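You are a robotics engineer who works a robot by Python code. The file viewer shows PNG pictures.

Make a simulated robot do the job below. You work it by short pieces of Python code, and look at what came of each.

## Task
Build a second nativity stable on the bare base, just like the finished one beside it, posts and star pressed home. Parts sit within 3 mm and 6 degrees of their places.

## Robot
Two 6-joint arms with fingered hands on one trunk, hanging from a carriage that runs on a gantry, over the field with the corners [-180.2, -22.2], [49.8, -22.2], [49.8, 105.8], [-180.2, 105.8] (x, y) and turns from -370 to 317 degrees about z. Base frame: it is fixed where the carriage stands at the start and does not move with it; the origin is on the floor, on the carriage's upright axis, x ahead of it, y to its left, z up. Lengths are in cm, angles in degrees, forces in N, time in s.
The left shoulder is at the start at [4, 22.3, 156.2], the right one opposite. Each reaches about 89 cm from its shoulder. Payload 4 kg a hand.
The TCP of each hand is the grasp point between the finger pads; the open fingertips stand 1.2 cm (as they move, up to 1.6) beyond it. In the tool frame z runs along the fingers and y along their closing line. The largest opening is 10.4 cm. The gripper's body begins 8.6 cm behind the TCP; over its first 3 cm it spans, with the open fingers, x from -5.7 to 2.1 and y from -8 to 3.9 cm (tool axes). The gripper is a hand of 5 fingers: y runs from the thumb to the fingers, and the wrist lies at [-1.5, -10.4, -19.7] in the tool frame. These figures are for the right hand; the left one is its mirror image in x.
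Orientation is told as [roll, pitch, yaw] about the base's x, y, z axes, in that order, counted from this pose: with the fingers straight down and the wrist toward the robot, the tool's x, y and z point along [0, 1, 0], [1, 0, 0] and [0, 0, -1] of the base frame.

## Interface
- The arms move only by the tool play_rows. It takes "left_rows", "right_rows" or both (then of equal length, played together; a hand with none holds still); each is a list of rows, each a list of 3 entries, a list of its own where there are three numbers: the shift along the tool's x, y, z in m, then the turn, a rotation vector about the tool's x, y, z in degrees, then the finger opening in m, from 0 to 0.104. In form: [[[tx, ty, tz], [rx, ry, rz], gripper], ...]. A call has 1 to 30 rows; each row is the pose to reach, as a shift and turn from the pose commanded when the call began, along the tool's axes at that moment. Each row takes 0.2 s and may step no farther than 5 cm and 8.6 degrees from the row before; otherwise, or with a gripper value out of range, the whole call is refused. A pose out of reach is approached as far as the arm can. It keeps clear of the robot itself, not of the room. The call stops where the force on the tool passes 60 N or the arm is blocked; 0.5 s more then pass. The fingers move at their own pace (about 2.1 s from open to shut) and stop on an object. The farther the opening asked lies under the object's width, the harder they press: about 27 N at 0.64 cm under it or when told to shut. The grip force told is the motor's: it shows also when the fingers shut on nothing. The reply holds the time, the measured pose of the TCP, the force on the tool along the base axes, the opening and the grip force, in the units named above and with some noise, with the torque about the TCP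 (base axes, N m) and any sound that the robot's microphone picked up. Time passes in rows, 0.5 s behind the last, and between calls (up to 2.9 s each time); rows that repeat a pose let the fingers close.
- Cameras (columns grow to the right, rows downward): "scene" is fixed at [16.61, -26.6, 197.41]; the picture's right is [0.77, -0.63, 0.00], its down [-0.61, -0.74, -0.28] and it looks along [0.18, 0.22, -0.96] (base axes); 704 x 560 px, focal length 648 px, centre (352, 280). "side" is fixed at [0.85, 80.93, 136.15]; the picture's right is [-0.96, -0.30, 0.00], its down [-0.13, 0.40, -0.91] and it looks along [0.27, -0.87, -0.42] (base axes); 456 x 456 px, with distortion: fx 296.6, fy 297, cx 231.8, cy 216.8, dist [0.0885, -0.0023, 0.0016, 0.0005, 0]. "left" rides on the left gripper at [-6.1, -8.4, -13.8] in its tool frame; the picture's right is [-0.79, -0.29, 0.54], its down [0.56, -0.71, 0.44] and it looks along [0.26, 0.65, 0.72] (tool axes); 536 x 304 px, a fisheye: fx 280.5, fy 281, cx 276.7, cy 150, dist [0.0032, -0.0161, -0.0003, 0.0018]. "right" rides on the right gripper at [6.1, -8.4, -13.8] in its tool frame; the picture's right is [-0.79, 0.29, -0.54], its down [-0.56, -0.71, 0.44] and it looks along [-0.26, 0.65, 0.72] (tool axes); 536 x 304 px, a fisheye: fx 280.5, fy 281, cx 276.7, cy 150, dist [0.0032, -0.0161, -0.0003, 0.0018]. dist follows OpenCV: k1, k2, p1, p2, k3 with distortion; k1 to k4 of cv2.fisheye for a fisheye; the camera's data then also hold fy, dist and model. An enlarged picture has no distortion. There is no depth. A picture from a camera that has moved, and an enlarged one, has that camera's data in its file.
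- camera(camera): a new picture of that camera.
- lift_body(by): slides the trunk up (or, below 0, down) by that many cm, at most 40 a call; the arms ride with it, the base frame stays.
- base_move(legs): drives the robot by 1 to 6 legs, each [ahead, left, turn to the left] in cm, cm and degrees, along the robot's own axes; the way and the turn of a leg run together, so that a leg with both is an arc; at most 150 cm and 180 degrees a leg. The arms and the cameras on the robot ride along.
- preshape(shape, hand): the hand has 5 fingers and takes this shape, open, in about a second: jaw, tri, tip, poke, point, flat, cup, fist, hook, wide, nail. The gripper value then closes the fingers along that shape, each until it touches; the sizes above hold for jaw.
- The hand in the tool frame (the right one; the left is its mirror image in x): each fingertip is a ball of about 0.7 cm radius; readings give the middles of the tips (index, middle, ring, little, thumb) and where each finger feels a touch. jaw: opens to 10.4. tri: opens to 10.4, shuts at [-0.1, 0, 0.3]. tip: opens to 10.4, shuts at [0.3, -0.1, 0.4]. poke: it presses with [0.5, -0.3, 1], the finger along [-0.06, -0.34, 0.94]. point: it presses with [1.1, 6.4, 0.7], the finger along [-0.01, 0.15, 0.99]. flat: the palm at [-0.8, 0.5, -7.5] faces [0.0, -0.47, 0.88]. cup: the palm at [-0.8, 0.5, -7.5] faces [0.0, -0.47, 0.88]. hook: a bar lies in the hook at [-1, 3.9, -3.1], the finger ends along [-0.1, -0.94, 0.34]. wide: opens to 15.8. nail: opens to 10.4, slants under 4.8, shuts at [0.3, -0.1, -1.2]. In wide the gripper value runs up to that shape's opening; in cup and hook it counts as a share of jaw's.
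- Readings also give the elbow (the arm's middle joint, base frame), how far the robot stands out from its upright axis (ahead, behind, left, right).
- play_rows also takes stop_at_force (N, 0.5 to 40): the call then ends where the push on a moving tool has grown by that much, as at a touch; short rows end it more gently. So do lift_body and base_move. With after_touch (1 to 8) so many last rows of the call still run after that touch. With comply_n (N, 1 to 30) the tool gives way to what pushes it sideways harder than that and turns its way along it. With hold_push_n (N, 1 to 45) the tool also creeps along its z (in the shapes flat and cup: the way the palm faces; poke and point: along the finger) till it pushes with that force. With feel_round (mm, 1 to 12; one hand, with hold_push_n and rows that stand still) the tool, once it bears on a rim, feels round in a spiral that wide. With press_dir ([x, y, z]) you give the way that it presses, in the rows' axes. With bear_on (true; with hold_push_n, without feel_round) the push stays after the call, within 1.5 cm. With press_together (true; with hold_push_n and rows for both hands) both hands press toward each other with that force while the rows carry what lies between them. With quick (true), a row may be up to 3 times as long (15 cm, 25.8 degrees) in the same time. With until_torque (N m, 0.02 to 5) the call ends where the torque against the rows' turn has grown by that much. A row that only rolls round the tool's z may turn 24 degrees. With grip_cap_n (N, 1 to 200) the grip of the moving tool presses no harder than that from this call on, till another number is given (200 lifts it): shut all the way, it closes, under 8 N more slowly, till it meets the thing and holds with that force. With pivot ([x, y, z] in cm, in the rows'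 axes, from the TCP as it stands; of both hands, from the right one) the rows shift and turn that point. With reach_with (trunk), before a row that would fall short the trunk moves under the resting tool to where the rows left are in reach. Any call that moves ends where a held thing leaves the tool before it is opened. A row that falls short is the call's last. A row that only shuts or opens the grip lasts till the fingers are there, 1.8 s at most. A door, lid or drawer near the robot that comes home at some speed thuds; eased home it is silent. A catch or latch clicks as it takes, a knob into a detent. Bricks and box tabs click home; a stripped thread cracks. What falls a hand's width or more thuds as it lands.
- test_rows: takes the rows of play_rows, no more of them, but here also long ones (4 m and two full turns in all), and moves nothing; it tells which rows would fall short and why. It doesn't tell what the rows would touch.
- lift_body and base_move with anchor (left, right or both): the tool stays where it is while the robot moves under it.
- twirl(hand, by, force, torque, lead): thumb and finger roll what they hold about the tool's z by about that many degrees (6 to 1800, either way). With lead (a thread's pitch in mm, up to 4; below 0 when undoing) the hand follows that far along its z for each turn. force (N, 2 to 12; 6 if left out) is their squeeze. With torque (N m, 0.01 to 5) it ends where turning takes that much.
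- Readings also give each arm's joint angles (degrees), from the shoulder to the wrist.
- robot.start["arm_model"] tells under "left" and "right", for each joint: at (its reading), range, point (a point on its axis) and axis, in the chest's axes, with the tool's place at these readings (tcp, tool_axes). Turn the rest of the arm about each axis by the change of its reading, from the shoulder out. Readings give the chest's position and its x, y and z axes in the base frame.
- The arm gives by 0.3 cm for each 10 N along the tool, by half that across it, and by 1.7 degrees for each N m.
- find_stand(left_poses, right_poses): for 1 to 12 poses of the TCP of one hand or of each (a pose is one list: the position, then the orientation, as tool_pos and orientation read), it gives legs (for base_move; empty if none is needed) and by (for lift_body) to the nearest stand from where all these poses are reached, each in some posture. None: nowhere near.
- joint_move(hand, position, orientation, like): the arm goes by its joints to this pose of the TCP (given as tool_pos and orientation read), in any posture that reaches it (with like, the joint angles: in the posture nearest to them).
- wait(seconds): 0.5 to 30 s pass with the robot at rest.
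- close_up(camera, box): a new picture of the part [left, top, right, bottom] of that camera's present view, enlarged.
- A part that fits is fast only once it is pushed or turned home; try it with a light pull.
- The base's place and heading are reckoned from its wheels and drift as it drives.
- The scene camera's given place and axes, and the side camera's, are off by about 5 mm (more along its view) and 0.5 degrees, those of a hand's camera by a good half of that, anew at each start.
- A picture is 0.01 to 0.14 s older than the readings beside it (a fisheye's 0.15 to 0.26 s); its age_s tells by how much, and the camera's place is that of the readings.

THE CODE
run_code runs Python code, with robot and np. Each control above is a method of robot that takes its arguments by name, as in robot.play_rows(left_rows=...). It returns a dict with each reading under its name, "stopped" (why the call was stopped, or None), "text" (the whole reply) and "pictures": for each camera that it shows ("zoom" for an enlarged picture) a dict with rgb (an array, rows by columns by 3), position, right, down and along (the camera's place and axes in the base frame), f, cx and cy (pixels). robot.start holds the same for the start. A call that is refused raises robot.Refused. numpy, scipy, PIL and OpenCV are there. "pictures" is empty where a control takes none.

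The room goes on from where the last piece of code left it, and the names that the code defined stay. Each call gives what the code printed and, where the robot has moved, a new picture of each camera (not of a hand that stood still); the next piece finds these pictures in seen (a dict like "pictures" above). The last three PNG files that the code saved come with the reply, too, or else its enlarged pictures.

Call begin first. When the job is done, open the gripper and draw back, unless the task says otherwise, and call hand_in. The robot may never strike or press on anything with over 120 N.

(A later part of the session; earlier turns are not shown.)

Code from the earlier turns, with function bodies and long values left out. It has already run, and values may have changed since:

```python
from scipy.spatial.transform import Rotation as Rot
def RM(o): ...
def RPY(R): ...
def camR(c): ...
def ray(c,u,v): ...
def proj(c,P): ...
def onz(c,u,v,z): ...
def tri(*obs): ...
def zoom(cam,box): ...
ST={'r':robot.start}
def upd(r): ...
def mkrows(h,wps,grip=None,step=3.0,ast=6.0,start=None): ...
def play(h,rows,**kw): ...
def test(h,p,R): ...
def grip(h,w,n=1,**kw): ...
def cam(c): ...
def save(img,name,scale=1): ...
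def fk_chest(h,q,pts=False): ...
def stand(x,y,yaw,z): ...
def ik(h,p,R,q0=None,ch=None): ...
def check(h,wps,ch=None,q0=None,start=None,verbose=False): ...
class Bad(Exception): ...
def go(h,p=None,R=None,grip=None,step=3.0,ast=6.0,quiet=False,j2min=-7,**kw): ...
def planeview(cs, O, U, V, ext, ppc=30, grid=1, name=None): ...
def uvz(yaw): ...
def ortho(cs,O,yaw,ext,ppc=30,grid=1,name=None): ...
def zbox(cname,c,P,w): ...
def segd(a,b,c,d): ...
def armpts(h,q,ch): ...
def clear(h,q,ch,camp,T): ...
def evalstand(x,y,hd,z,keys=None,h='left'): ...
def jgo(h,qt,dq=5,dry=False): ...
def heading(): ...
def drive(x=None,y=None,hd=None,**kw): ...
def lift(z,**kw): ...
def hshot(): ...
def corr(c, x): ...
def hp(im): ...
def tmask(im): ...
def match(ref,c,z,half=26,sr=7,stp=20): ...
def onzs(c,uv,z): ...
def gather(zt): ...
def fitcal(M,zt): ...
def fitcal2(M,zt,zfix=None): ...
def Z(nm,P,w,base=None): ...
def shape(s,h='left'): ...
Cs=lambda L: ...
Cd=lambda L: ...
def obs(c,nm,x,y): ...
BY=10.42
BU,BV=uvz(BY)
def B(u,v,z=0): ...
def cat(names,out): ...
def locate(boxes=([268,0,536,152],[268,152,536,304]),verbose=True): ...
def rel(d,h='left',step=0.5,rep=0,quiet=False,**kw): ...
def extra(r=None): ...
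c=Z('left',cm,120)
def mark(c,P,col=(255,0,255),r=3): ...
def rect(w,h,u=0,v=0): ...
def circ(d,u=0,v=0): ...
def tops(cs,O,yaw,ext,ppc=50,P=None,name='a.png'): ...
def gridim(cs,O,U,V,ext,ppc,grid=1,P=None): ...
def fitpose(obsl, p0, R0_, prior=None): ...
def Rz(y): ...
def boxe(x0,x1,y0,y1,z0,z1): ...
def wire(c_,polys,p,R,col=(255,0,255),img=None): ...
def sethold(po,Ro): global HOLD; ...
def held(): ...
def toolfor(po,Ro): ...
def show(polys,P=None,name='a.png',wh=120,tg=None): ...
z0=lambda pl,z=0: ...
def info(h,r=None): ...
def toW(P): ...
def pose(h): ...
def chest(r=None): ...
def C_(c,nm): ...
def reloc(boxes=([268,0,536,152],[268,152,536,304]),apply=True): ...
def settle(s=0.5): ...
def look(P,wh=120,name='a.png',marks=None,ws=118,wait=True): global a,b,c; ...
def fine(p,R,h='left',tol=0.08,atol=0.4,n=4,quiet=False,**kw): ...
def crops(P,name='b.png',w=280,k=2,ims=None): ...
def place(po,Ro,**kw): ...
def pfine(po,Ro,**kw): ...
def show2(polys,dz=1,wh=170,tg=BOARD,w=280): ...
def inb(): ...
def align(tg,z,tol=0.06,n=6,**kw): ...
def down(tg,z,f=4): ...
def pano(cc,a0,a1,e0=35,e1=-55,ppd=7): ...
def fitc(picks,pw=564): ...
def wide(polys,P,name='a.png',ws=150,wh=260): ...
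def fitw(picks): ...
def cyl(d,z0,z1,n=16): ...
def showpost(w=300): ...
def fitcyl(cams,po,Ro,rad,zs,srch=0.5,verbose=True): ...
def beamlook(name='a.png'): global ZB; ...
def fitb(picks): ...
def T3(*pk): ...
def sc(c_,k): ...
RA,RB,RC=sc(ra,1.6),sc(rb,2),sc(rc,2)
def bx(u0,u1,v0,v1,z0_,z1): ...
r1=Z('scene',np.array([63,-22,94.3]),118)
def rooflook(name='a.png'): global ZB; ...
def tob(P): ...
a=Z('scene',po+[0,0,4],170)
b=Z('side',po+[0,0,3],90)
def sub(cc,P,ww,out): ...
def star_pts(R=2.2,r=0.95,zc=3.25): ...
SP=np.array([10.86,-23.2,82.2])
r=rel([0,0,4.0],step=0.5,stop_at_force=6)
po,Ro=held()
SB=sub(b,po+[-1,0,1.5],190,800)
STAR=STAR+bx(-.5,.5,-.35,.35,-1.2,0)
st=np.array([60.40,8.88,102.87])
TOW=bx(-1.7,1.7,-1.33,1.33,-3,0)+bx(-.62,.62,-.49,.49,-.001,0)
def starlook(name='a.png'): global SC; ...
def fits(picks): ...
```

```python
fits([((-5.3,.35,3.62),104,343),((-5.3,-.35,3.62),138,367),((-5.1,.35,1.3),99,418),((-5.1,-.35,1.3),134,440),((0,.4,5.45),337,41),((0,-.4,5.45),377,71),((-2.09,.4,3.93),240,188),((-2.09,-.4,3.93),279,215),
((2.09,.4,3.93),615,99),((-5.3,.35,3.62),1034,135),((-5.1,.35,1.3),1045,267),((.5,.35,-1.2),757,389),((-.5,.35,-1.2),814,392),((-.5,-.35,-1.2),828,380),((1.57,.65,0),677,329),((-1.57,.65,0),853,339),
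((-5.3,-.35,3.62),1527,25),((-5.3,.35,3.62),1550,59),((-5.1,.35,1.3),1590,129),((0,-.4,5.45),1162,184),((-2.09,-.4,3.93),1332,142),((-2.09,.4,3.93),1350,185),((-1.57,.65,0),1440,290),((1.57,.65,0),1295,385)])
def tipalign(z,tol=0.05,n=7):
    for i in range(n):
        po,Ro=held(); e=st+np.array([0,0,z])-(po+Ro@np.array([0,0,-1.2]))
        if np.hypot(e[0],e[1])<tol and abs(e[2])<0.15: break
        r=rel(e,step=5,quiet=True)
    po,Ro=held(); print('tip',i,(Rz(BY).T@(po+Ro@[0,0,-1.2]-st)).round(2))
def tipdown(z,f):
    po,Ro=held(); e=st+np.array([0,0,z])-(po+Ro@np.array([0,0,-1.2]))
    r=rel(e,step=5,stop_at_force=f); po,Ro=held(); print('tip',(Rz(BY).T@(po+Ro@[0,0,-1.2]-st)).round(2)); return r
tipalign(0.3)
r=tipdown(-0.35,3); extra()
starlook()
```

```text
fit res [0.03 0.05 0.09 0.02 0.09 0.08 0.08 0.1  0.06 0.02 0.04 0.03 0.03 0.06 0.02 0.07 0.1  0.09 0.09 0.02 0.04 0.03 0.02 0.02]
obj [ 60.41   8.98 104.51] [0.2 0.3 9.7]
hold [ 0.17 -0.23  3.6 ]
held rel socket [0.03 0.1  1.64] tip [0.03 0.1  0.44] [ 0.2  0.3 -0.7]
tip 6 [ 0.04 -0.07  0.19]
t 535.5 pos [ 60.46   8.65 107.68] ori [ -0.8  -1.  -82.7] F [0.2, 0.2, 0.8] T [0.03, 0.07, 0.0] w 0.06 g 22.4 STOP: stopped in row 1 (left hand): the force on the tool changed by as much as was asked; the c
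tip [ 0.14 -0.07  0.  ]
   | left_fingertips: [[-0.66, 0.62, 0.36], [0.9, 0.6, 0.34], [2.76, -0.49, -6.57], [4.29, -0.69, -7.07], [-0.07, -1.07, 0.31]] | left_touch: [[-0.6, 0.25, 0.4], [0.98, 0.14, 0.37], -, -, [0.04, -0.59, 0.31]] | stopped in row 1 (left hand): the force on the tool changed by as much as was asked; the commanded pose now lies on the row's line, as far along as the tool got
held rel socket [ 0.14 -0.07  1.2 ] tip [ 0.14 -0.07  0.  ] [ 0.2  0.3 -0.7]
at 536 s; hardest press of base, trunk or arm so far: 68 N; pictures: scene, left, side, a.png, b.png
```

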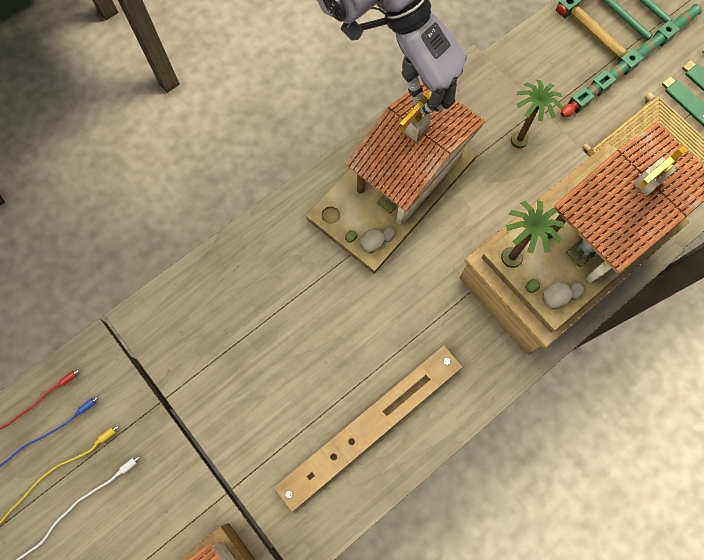

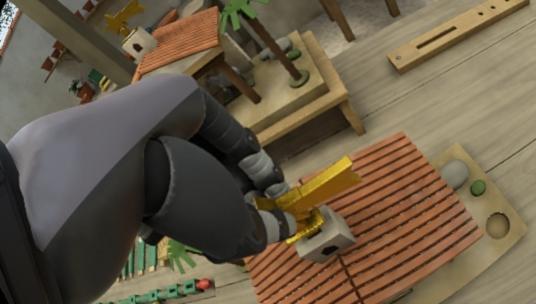

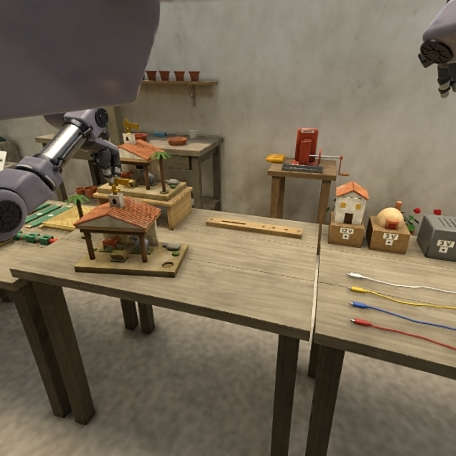

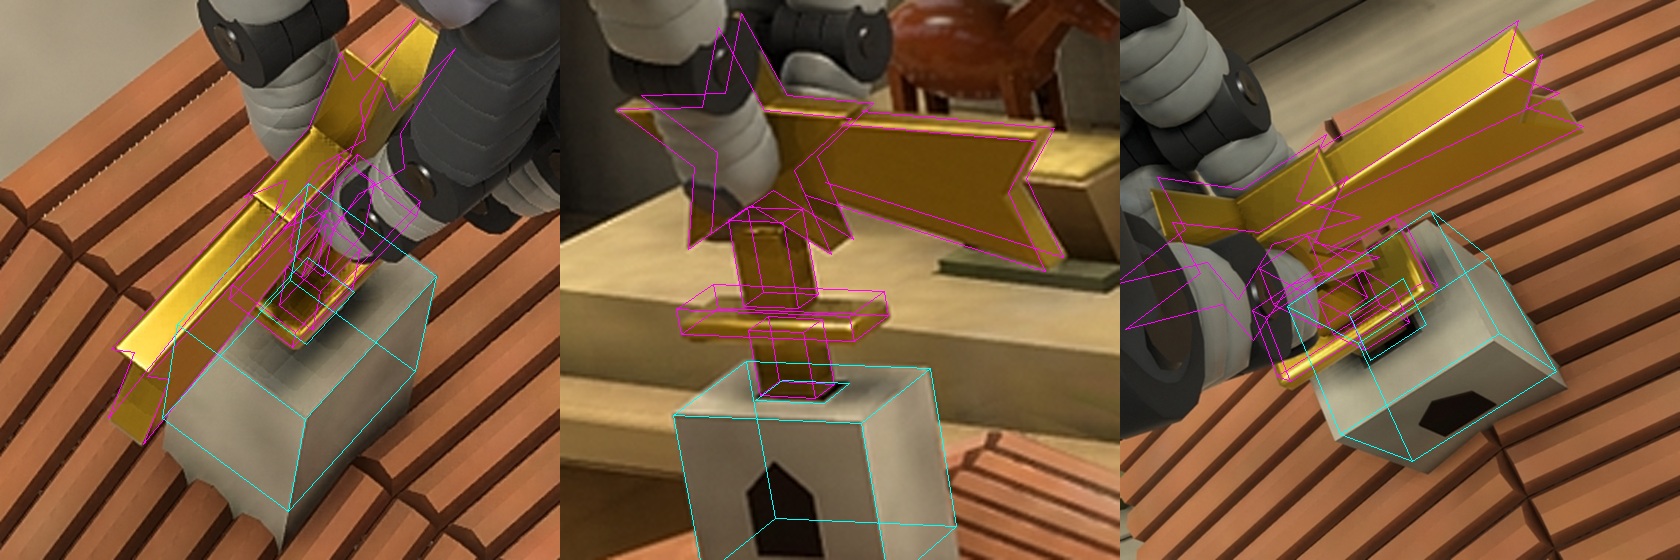

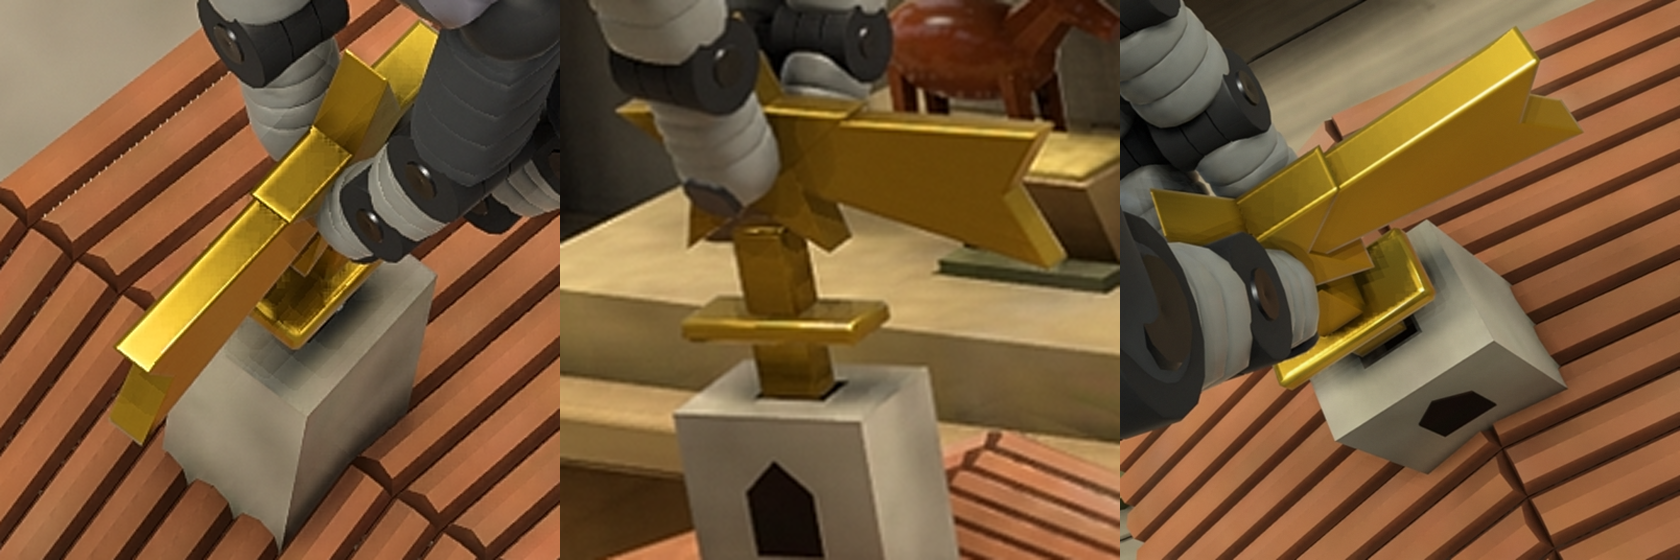

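```python
r=rel(-0.13*BU+0.10*BV+np.array([0,0,-0.02]),step=5,rep=1); extra()
po,Ro=held(); print('tip',(Rz(BY).T@(po+Ro@[0,0,-1.2]-st)).round(2))
r=tipdown(-0.5,4); extra()
starlook()
```

```text
t 536.5 pos [ 60.22   8.69 107.6 ] ori [ -0.7  -1.  -82.7] F [-0.2, 0.4, -0.9] T [0.02, -0.03, 0.02] w 0.06 g 22.1 
   | left_fingertips: [[-0.66, 0.62, 0.36], [0.9, 0.6, 0.34], [2.76, -0.49, -6.57], [4.29, -0.69, -7.07], [-0.07, -1.07, 0.31]] | left_touch: [[-0.59, 0.31, 0.41], [0.99, 0.15, 0.49], -, -, [-0.08, -0.61, 0.31]]
tip [-0.08  0.01 -0.08]
t 537.1 pos [ 60.36   8.71 107.21] ori [ -0.8  -1.  -82.7] F [-1.1, -0.4, -0.5] T [0.03, 0.02, 0.01] w 0.06 g 21.4 
tip [ 0.05  0.01 -0.47]
   | left_fingertips: [[-0.66, 0.62, 0.36], [0.9, 0.6, 0.34], [2.76, -0.49, -6.57], [4.29, -0.69, -7.07], [-0.07, -1.07, 0.31]] | left_touch: [[-0.59, 0.31, 0.29], [1.02, 0.25, 0.45], -, -, [-0.07, -0.64, 0.35]]
held rel socket [0.05 0.   0.73] tip [ 0.05  0.01 -0.47] [ 0.2  0.3 -0.7]
at 538 s; hardest press of base, trunk or arm so far: 68 N; pictures: scene, left, side, a.png, b.png
```

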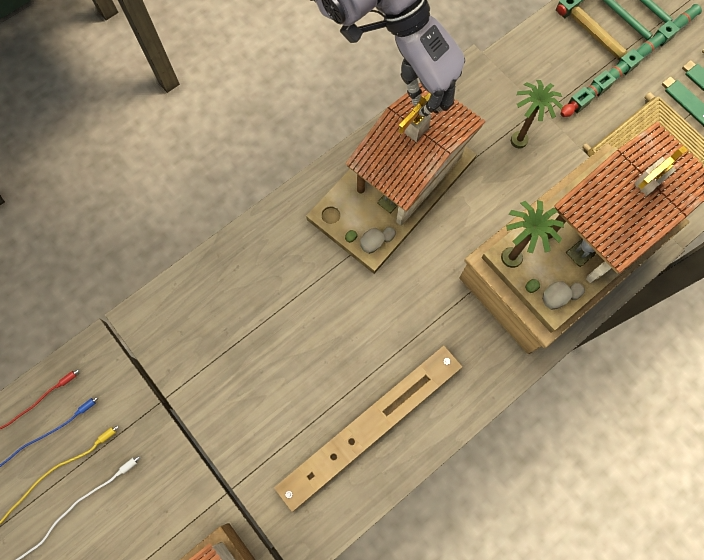

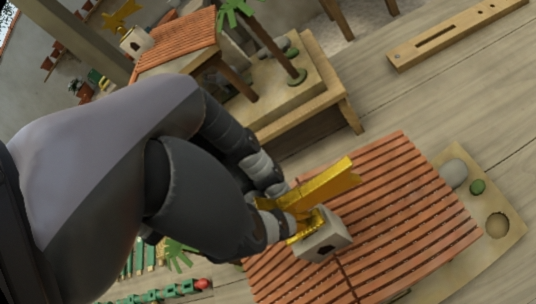

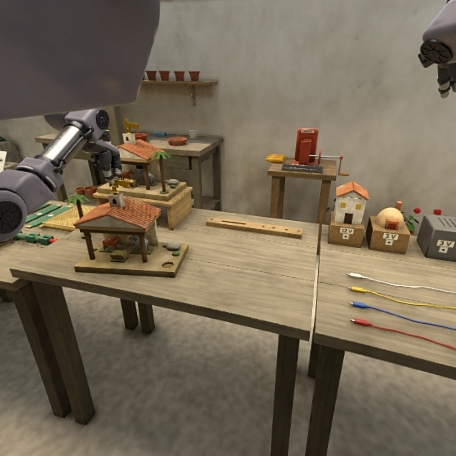

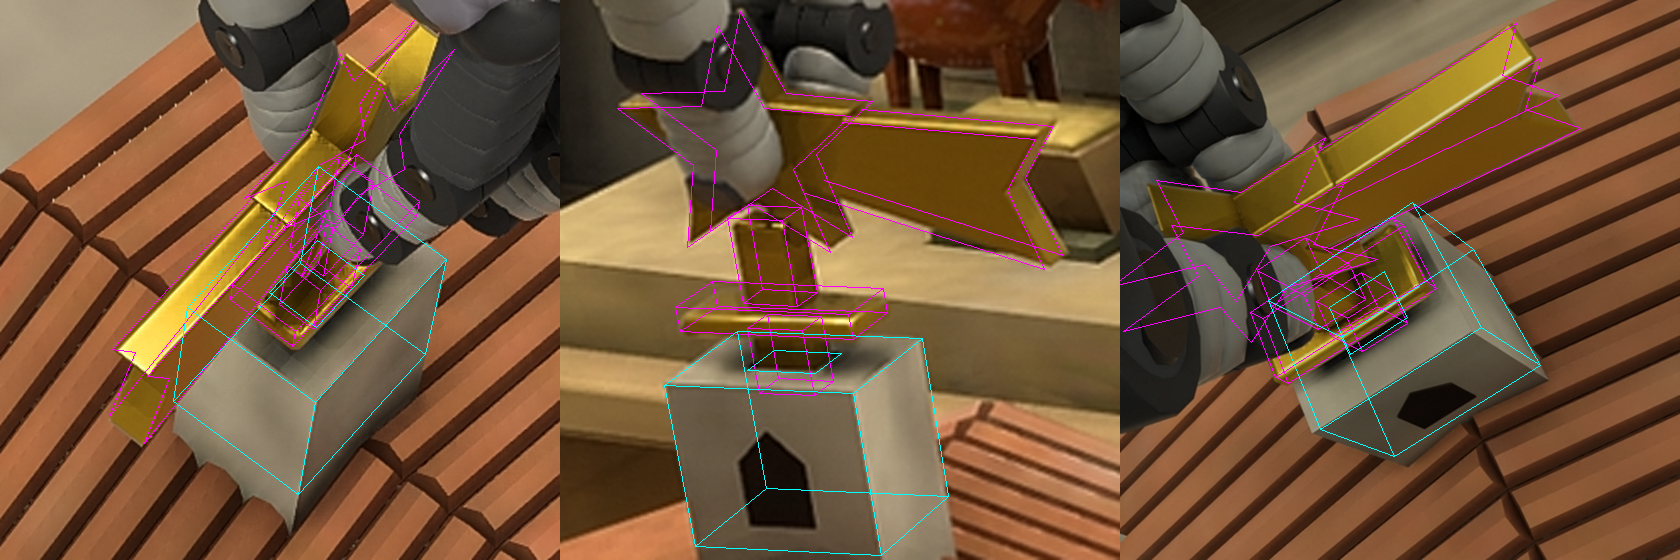

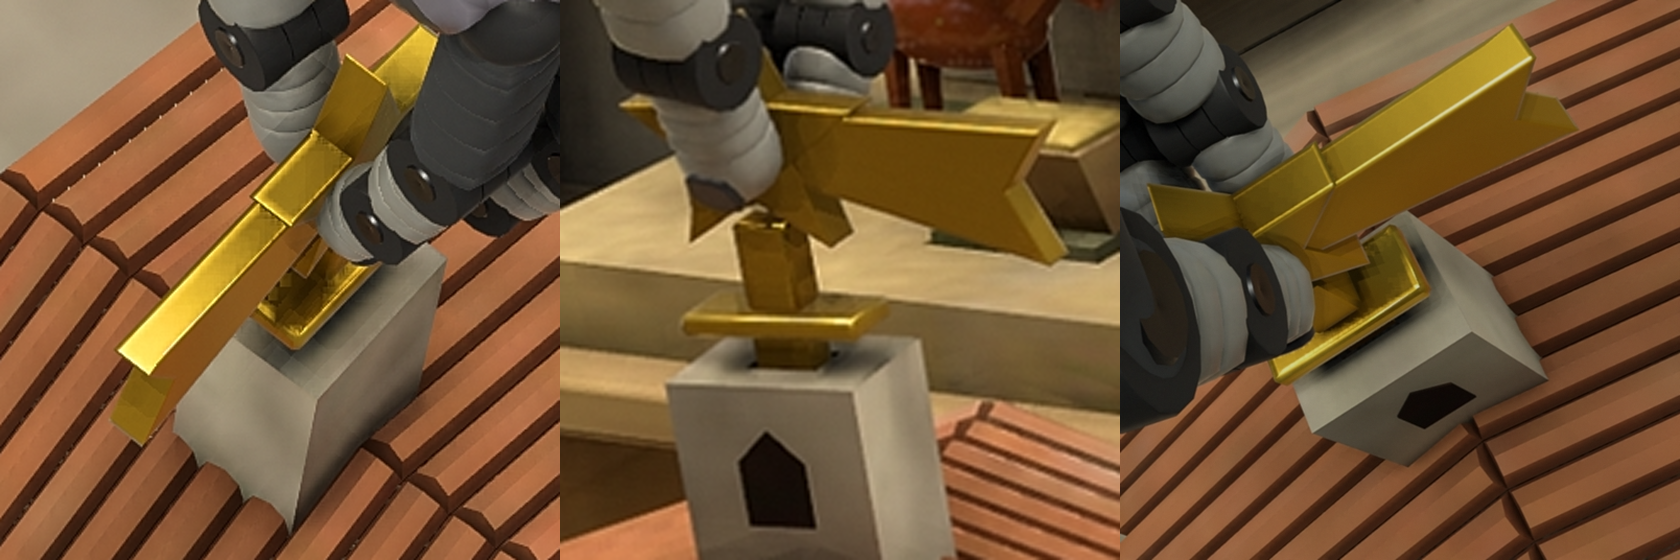

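```python
r=tipdown(-0.9,6); extra()
r=tipdown(-1.6,12); extra()
starlook()
```

```text
t 538.3 pos [ 60.2    8.59 106.87] ori [ -0.7  -1.  -82.7] F [0.0, 0.0, -0.4] T [-0.02, 0.0, 0.03] w 0.06 g 22.5 
tip [-0.12 -0.08 -0.81]
   | left_fingertips: [[-0.66, 0.62, 0.36], [0.9, 0.6, 0.34], [2.76, -0.49, -6.57], [4.29, -0.69, -7.07], [-0.07, -1.07, 0.31]] | left_touch: [[-0.59, 0.29, 0.39], [1.04, 0.23, 0.45], -, -, [-0.03, -0.64, 0.34]]
t 539.5 pos [ 60.35   8.66 106.58] ori [ -0.9  -1.4 -82.7] F [-1.3, 0.8, 2.0] T [0.03, 0.01, -0.03] w 0.07 g 21.9 STOP: stopped in row 1 (left hand): the force on the tool changed by as much as was asked; the c
tip [ 0.02 -0.07 -1.1 ]
   | left_fingertips: [[-0.6, 0.54, 0.39], [0.9, 0.6, 0.34], [2.76, -0.49, -6.57], [4.29, -0.69, -7.07], [-0.07, -1.07, 0.31]] | left_touch: [[-0.59, 0.15, 0.39], [1.02, 0.29, 0.47], -, -, [0.01, -0.66, 0.29]] | heard: snap | stopped in row 1 (left hand): the force on the tool changed by as much as was asked; the commanded pose now lies on the row's line, as far along as the tool got
held rel socket [ 0.03 -0.07  0.1 ] tip [ 0.02 -0.07 -1.1 ] [-0.2  0.4 -0.7]
at 540 s; hardest press of base, trunk or arm so far: 68 N; pictures: scene, left, side, a.png, b.png
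```

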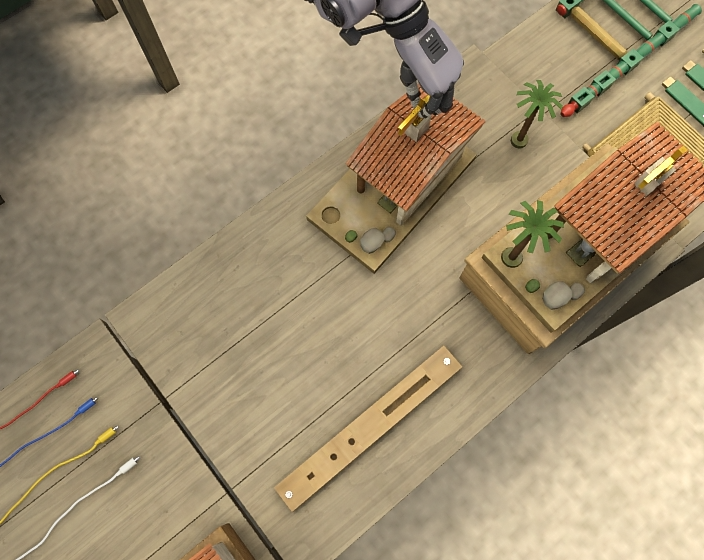

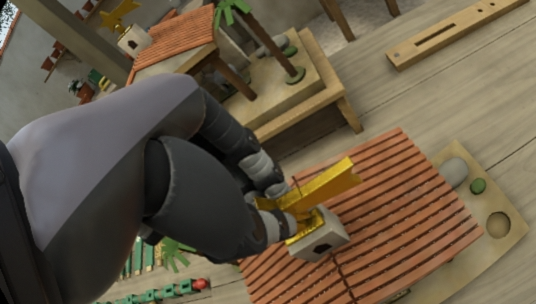

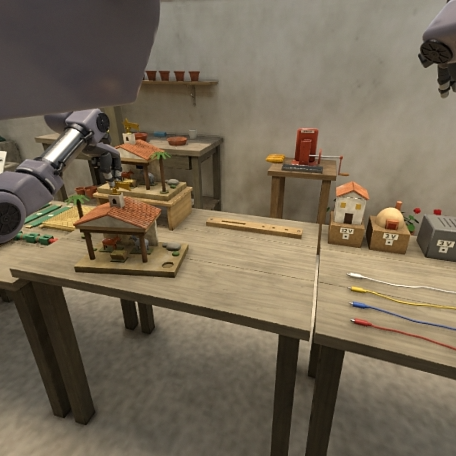

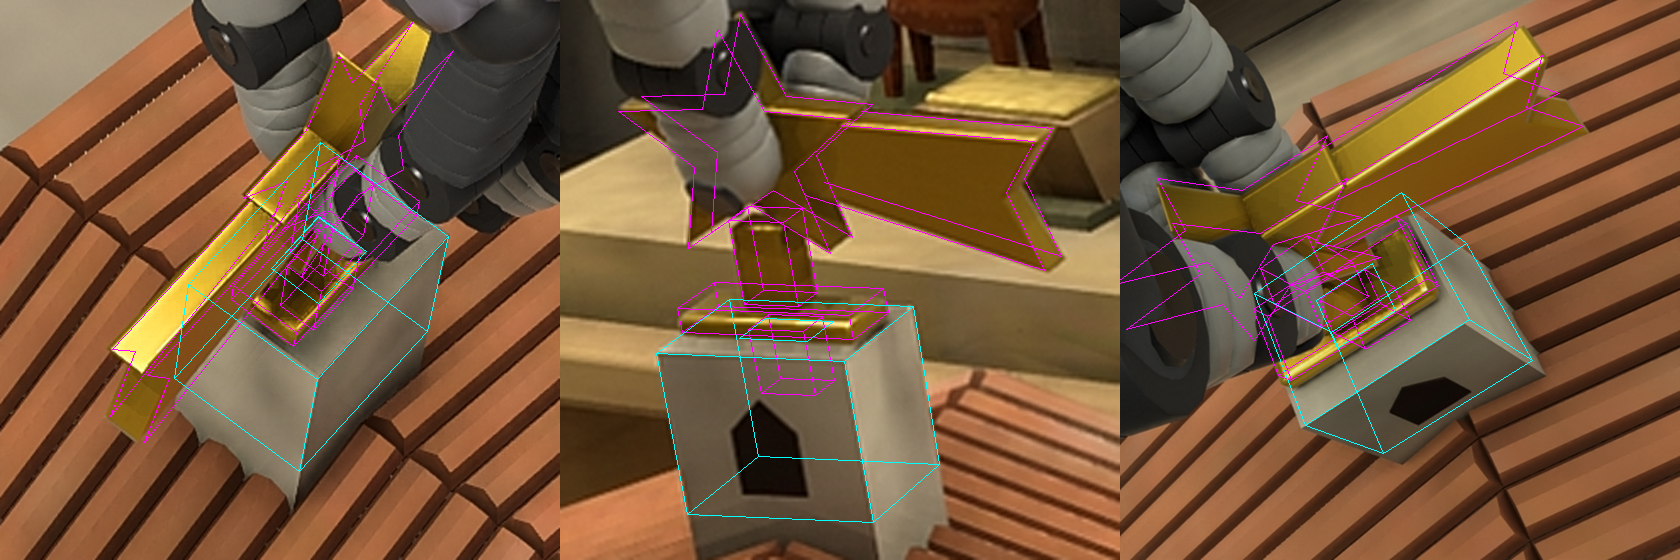

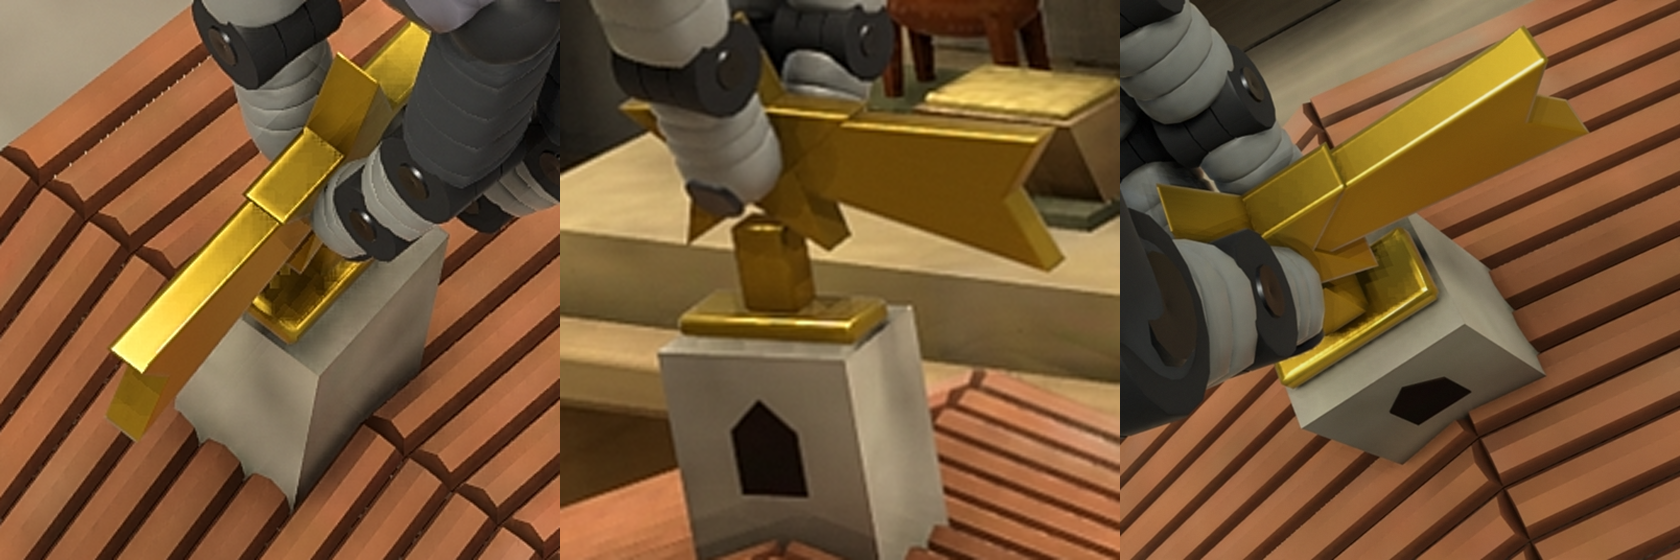

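```python
r=rel([0,0,0.12],step=0.06,rep=2,stop_at_force=4); extra()
r=robot.wait(seconds=0.5); upd(r); print(r['left_mean force'],pose('left')[0])
if r['left_mean force'][2]>-1.5:
    r=rel([0,0,0.12],step=0.06,rep=2,stop_at_force=3); extra()
    r=robot.wait(seconds=0.5); upd(r); print(r['left_mean force'],pose('left')[0])
starlook()
```

```text
t 541.2 pos [ 60.33   8.65 106.59] ori [ -0.8  -1.3 -82.8] F [1.5, 1.3, 0.7] T [0.0, -0.02, 0.03] w 0.07 g 22.1 
   | left_mean force: [0.4, 1.37, 1.12] | left_fingertips: [[-0.6, 0.54, 0.39], [0.9, 0.6, 0.34], [2.76, -0.49, -6.57], [4.29, -0.69, -7.07], [-0.07, -1.07, 0.31]] | left_touch: [[-0.61, 0.22, 0.37], [1.03, 0.19, 0.42], -, -, [-0.01, -0.67, 0.33]]
[1.39, 2.03, 0.64] [ 60.33   8.65 106.59]
t 543.0 pos [ 60.31   8.64 106.61] ori [ -0.8  -1.3 -82.8] F [1.6, 2.5, -2.8] T [0.04, -0.04, 0.01] w 0.06 g 22.0 
   | left_mean force: [2.18, 1.65, -1.69] | left_fingertips: [[-0.6, 0.54, 0.39], [0.9, 0.6, 0.34], [2.76, -0.49, -6.57], [4.29, -0.69, -7.07], [-0.07, -1.07, 0.31]] | left_touch: [[-0.56, 0.18, 0.37], [1.05, 0.22, 0.4], -, -, [0.02, -0.62, 0.28]]
[1.81, 1.47, -1.91] [ 60.31   8.64 106.61]
held rel socket [-0.01 -0.08  0.13] tip [-0.01 -0.08 -1.07] [-0.1  0.3 -0.8]
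at 544 s; hardest press of base, trunk or arm so far: 68 N; pictures: scene, side, a.png, b.png
```

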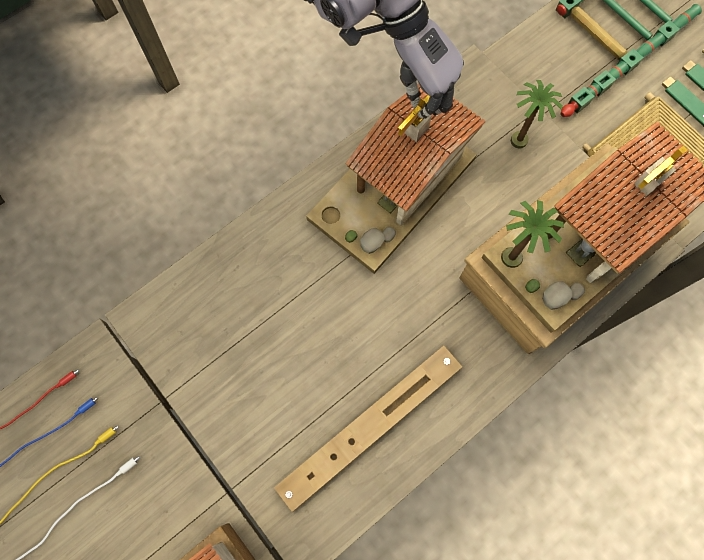

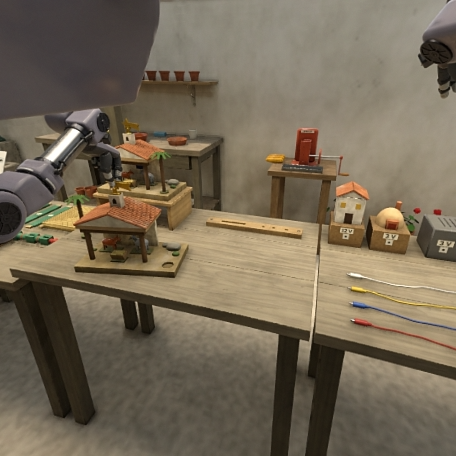

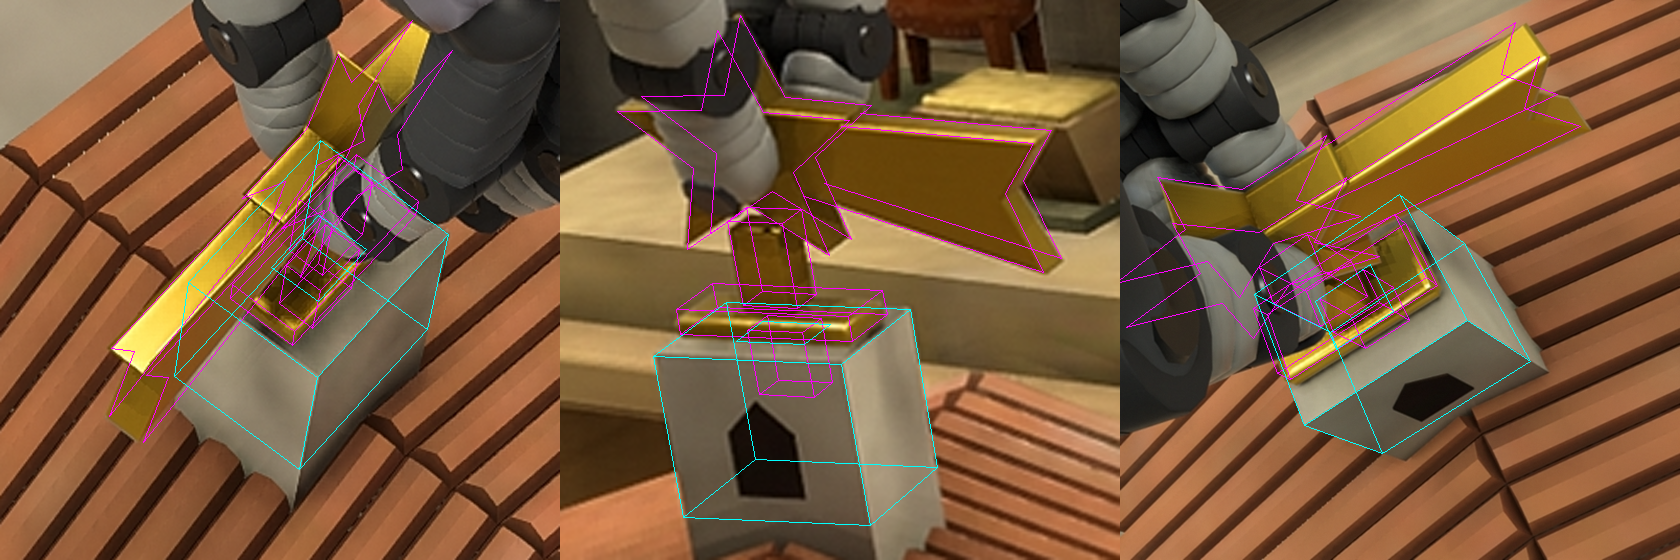

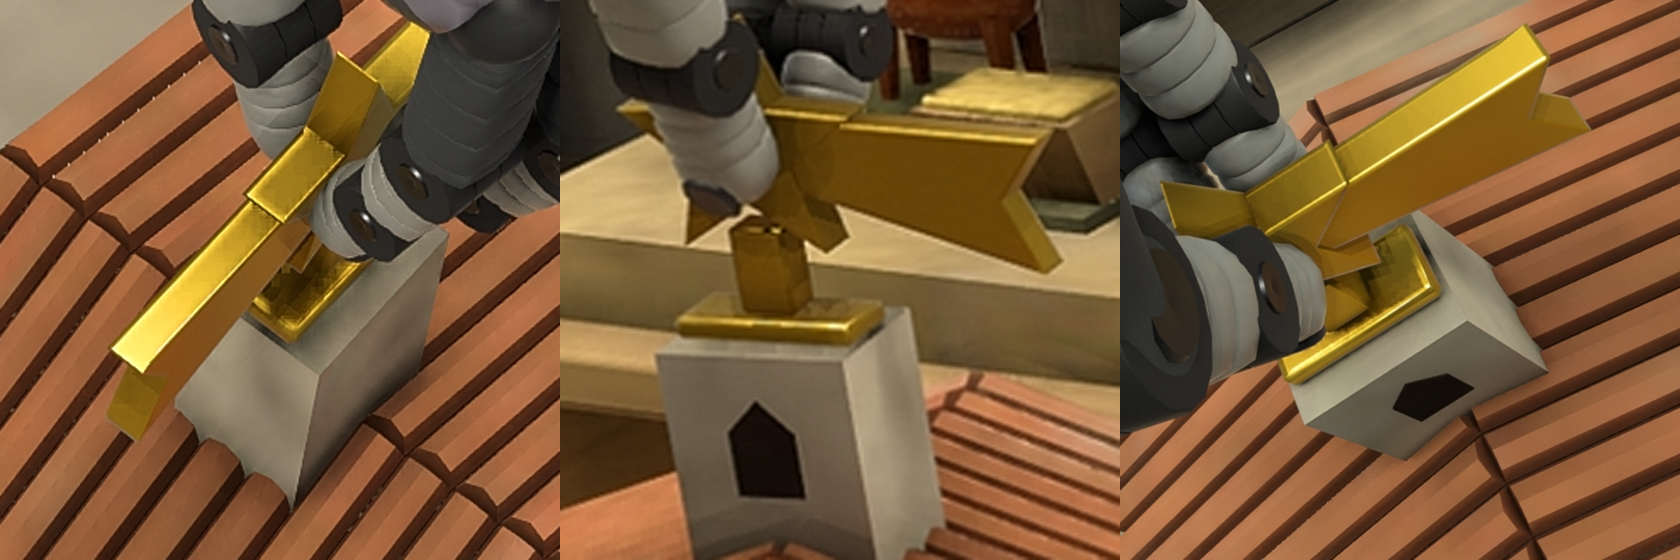

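```python
r=rel([0.08,0.08,-0.35],step=5,stop_at_force=8); extra()
grip('left',3.4,n=2); extra()
rel([0,0,4],step=1.0,stop_at_force=4)
go('left',pose('left')[0]+np.array([0,0,9.]))
settle()
PP=np.array([82.9,1.0,87.])
pa=Z('scene',PP,118); pb=Z('side',PP,76); PA=sc(pa,1.5); PB=sc(pb,1.9)
cat([PA['rgb'],PB['rgb']],'a.png')
info('left'); print(ST['r']['left_joint angles'],ST['r']['left_elbow'])
```

```text
t 544.6 pos [ 60.31   8.63 106.58] ori [ -0.9  -1.4 -82.7] F [-0.1, 2.9, 3.0] T [0.03, 0.0, 0.01] w 0.07 g 22.0 
   | left_fingertips: [[-0.6, 0.54, 0.39], [0.9, 0.6, 0.34], [2.76, -0.49, -6.57], [4.29, -0.69, -7.07], [-0.07, -1.07, 0.31]] | left_touch: [[-0.65, 0.24, 0.39], [0.97, 0.23, 0.38], -, -, [0.15, -0.55, 0.29]]
t 546.8 pos [ 60.32   8.64 106.57] ori [ -0.9  -1.3 -82.7] F [-0.8, -0.5, 0.0] T [-0.01, -0.02, 0.01] w 3.32 g 0.0 
   | left_mean force: [-0.08, 0.3, 0.45] | left_fingertips: [[-0.75, 2.44, 0.35], [1.03, 2.35, 0.41], [2.61, -0.66, -5.6], [4.14, -1.02, -6.24], [0.01, -2.47, 0.27]]
t 549.6 pos [ 60.38   8.77 110.41] ori [ -0.9  -1.3 -82.7] F [0.6, -0.2, 0.0] T [-0.03, 0.0, 0.0] w 3.33 g 0.0 
t 550.7 pos [ 60.33   8.94 119.33] ori [ -0.9  -1.4 -82.6] F [0.3, 0.2, 0.2] T [0.02, -0.01, 0.0] w 3.33 g 0.1 
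t 551.2 pos [ 60.32   8.93 119.28] ori [ -0.8  -1.3 -82.7] F [0.8, 0.4, -0.3] T [-0.01, 0.03, -0.01] w 3.33 g 0.1 
[20.1, 2.7, 0.0, 120.1, -0.7, -102.0, 6.2] [54.52, 41.88, 116.92]
at 551 s; hardest press of base, trunk or arm so far: 68 N; pictures: scene, left, side, a.png
```

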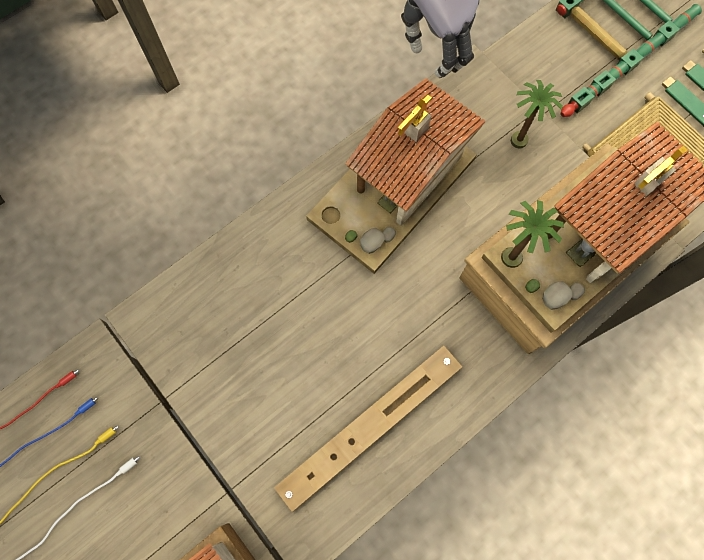

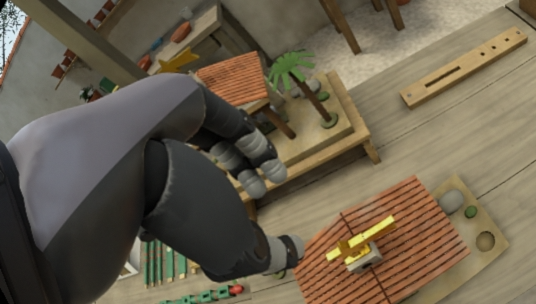

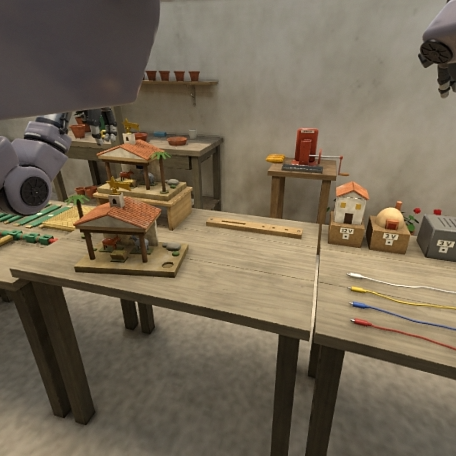

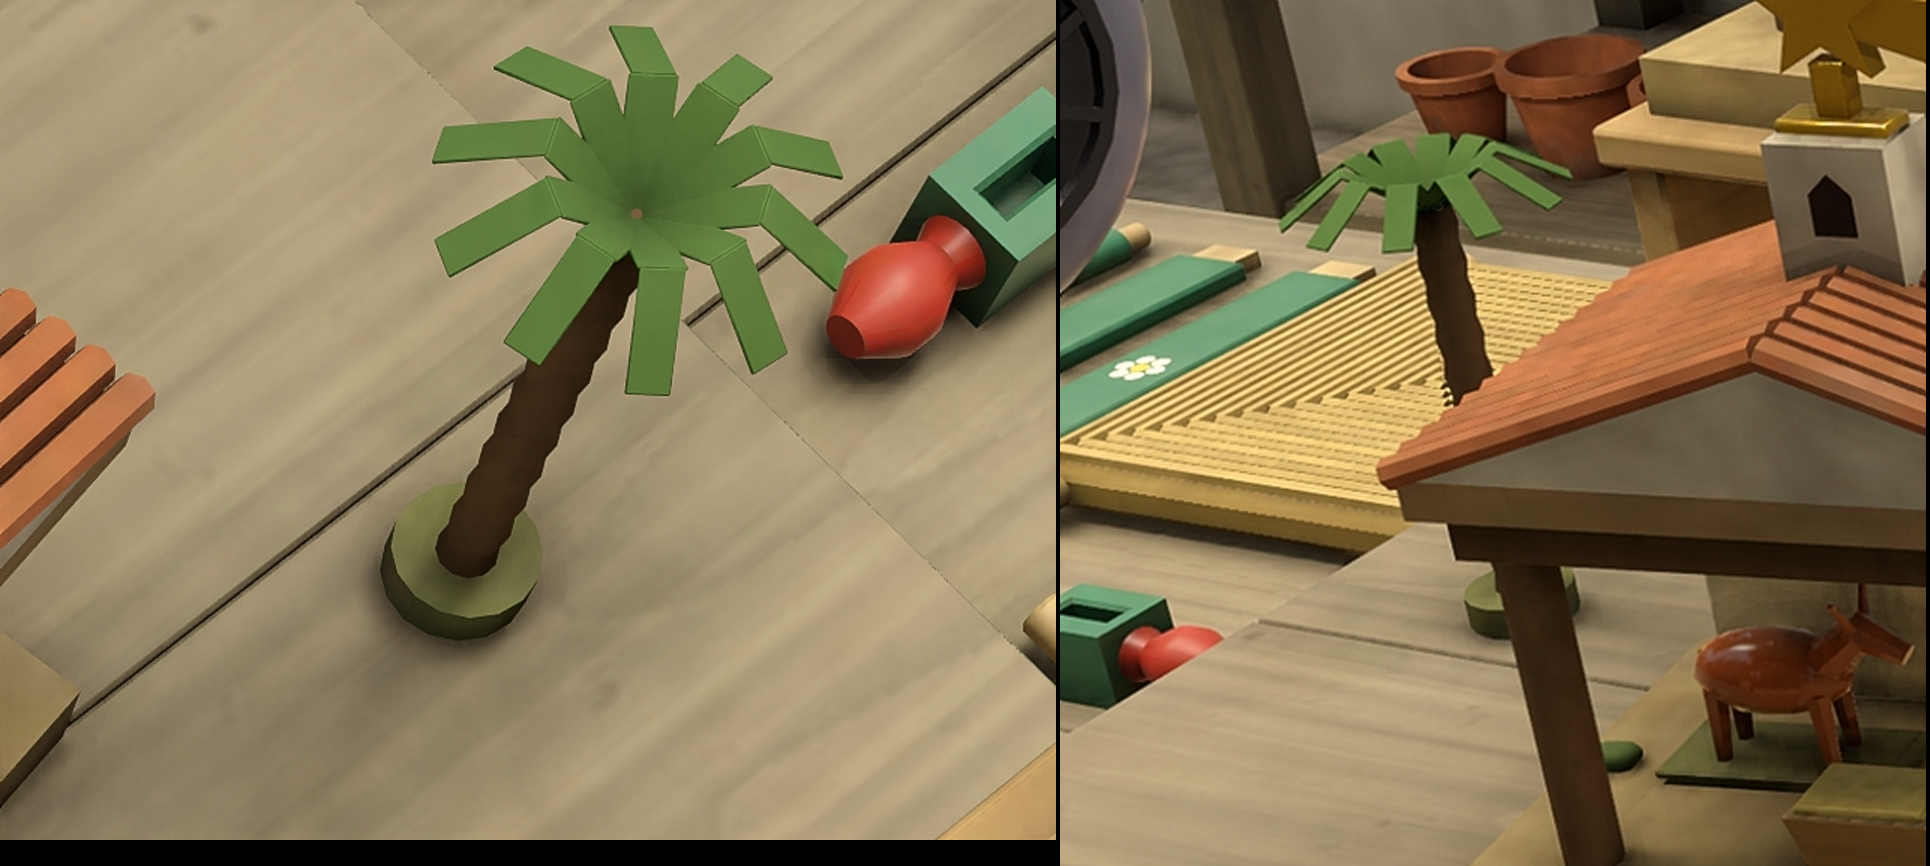

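```python
F,e=tri((PA,466,553),(PB,1521-1060,589)); print('foot top',F.round(2),e)
print('foot onz',onz(PA,466,553,81.15),onz(PA,458,565,80.05))
for z in(93.5,94,94.5,95,95.5): print(z,onz(PA,636,213,z).round(2))
tipsA=[(437,145),(511,57),(632,28),(755,66),(835,160),(842,273),(770,365),(648,394),(522,353),(442,257)]
kneeA=[(552,137),(590,90),(654,75),(720,95),(763,145),(768,205),(730,251),(660,268),(596,246),(555,197)]
def fitring(cam,pts,xy):
    best=None
    for z in np.arange(85,115,0.05):
        P=np.array([onz(cam,u,v,z) for u,v in pts]); d=np.linalg.norm(P.mean(0)[:2]-xy)
        if best is None or d<best[0]: best=(d,z,P)
    d,z,P=best; c_=P.mean(0); r=np.linalg.norm((P-c_)[:,:2],axis=1); an=np.degrees(np.arctan2(*(P-c_)[:,[1,0]].T))
    print('off',round(d,2),'z',round(z,2),'r',r.round(2),'ang',an.round(0),'mod36',(an%36).round(0))
fitring(PA,tipsA,F[:2]); fitring(PA,kneeA,F[:2])
tipsR=[(311,391),(389,386),(459,424),(493,494),(480,567),(424,616),(344,620),(271,579),(238,508),(251,439)]
fitring(RA,tipsR,np.array([75.6-16.28,-18.42+1.02-0.06]))
ortho([pa],[F[0],F[1],81.15],0,(-4,4,-4,4),ppc=70,name='a.png')
```

```text
foot top [83.1   0.97 81.07] [0.01 0.01]
foot onz [83.04  0.94 81.15] [83.32  1.1  80.05]
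93.5 [83.98  1.34 93.5 ]
94 [83.65  1.2  94.  ]
94.5 [83.33  1.06 94.5 ]
95 [83.01  0.93 95.  ]
95.5 [82.68  0.79 95.5 ]
off 0.03 z 95.05 r [4.21 4.18 4.17 4.19 4.17 4.19 4.21 4.18 4.16 4.17] ang [ 120.   84.   48.   12.  -24.  -60.  -96. -132. -168.  156.] mod36 [12. 12. 12. 12. 12. 12. 12. 12. 12. 12.]
off 0.03 z 96.4 r [2.19 2.2  2.17 2.19 2.19 2.23 2.2  2.19 2.18 2.18] ang [ 120.   84.   48.   12.  -24.  -60.  -95. -133. -168.  156.] mod36 [12. 12. 12. 12. 12. 12. 13. 11. 12. 12.]
off 0.03 z 108.35 r [4.17 4.21 4.25 4.16 4.17 4.23 4.2  4.22 4.18 4.2 ] ang [  72.   36.    0.  -36.  -72. -108. -144.  180.  144.  109.] mod36 [36. 36.  0.  0. 36.  0.  0. 36. 36.  1.]
at 551 s; hardest press of base, trunk or arm so far: 68 N; pictures: a.png
```

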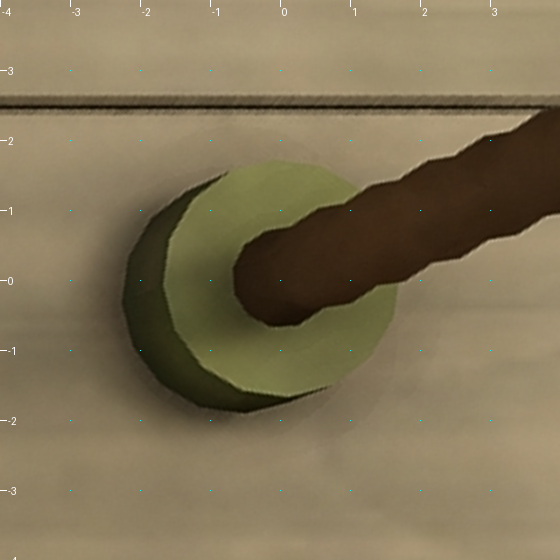

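```python
i1=ortho([pa],[83.1,0.98,81.08],0,(-2.3,2.3,-2.3,2.3),ppc=150)
i2=ortho([r1],[75.6-16.33,-18.35+0.88,94.25+0.5],0,(-2.3,2.3,-2.3,2.3),ppc=150)
cat([np.clip(i1*1.5,0,255).astype(np.uint8),np.clip(i2*1.5,0,255).astype(np.uint8)],'a.png')
def Rside(hd,tilt):
    z=np.array([np.cos(np.radians(hd))*np.cos(np.radians(tilt)),np.sin(np.radians(hd))*np.cos(np.radians(tilt)),-np.sin(np.radians(tilt))])
    y=np.array([-np.sin(np.radians(hd)),np.cos(np.radians(hd)),0]); return np.c_[np.cross(y,z),y,z]
print(Rside(-90,20).round(2))
q_now=np.array(ST['r']['left_joint angles'])
for (x,y,hd,z) in[(49,62,-88,148),(49,62,-88,138),(49,62,-88,130),(45,62,-80,135)]:
  ch=stand(x,y,hd,z)
  for h_,t_ in[(-125,20),(-125,30),(-110,25)]:
    s0=np.array([x,y,0])+Rz(hd)@np.array([51,30,z-33])
    Q,e=check('left',[([90,15,z-33],Rside(h_,t_)),([83.1,1,87],None)],ch=ch,start=(s0,RM([0,0,hd+5])),q0=q_now)
    print((x,y,hd,z),h_,t_,round(e,2),Q[-1].round(0),Q[:,1].min().round(0))
```

```text
[[-0.    1.    0.  ]
 [ 0.34  0.   -0.94]
 [-0.94  0.   -0.34]]
(49, 62, -88, 148) -125 20 1.39 [ 29.  16.   0.  15. 162. -31. -75.] 3.0
(49, 62, -88, 148) -125 30 0.0 [ 23.  15.   0.  34. 144. -13. -62.] 3.0
(49, 62, -88, 148) -110 25 5.22 [ 14.   6.   0.  42. -86. -12. 172.] 3.0
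(49, 62, -88, 138) -125 20 0.0 [ 9.  9.  0. 68. 35. -3. 51.] 3.0
(49, 62, -88, 138) -125 30 0.0 [  9.   7.   0.  68.   0. -11.  78.] 3.0
(49, 62, -88, 138) -110 25 0.99 [  8.   8.   0.  58. -85. -13. 172.] 3.0
(49, 62, -88, 130) -125 20 0.0 [  5.   9.   0.  82.   7. -13.  80.] 3.0
(49, 62, -88, 130) -125 30 0.0 [  6.   8.   0.  86.   1. -26.  79.] 3.0
(49, 62, -88, 130) -110 25 0.0 [  5.   4.   0.  77. -48. -20. 130.] 3.0
(45, 62, -80, 135) -125 20 0.0 [ 16.   7.   0.  68.  49. -13.  33.] 3.0
(45, 62, -80, 135) -125 30 0.0 [ 16.   5.   0.  69.  20. -19.  54.] 3.0
(45, 62, -80, 135) -110 25 0.33 [ 15.   5.   0.  54. -90.  -6. 172.] 3.0
at 551 s; hardest press of base, trunk or arm so far: 68 N; pictures: a.png
```

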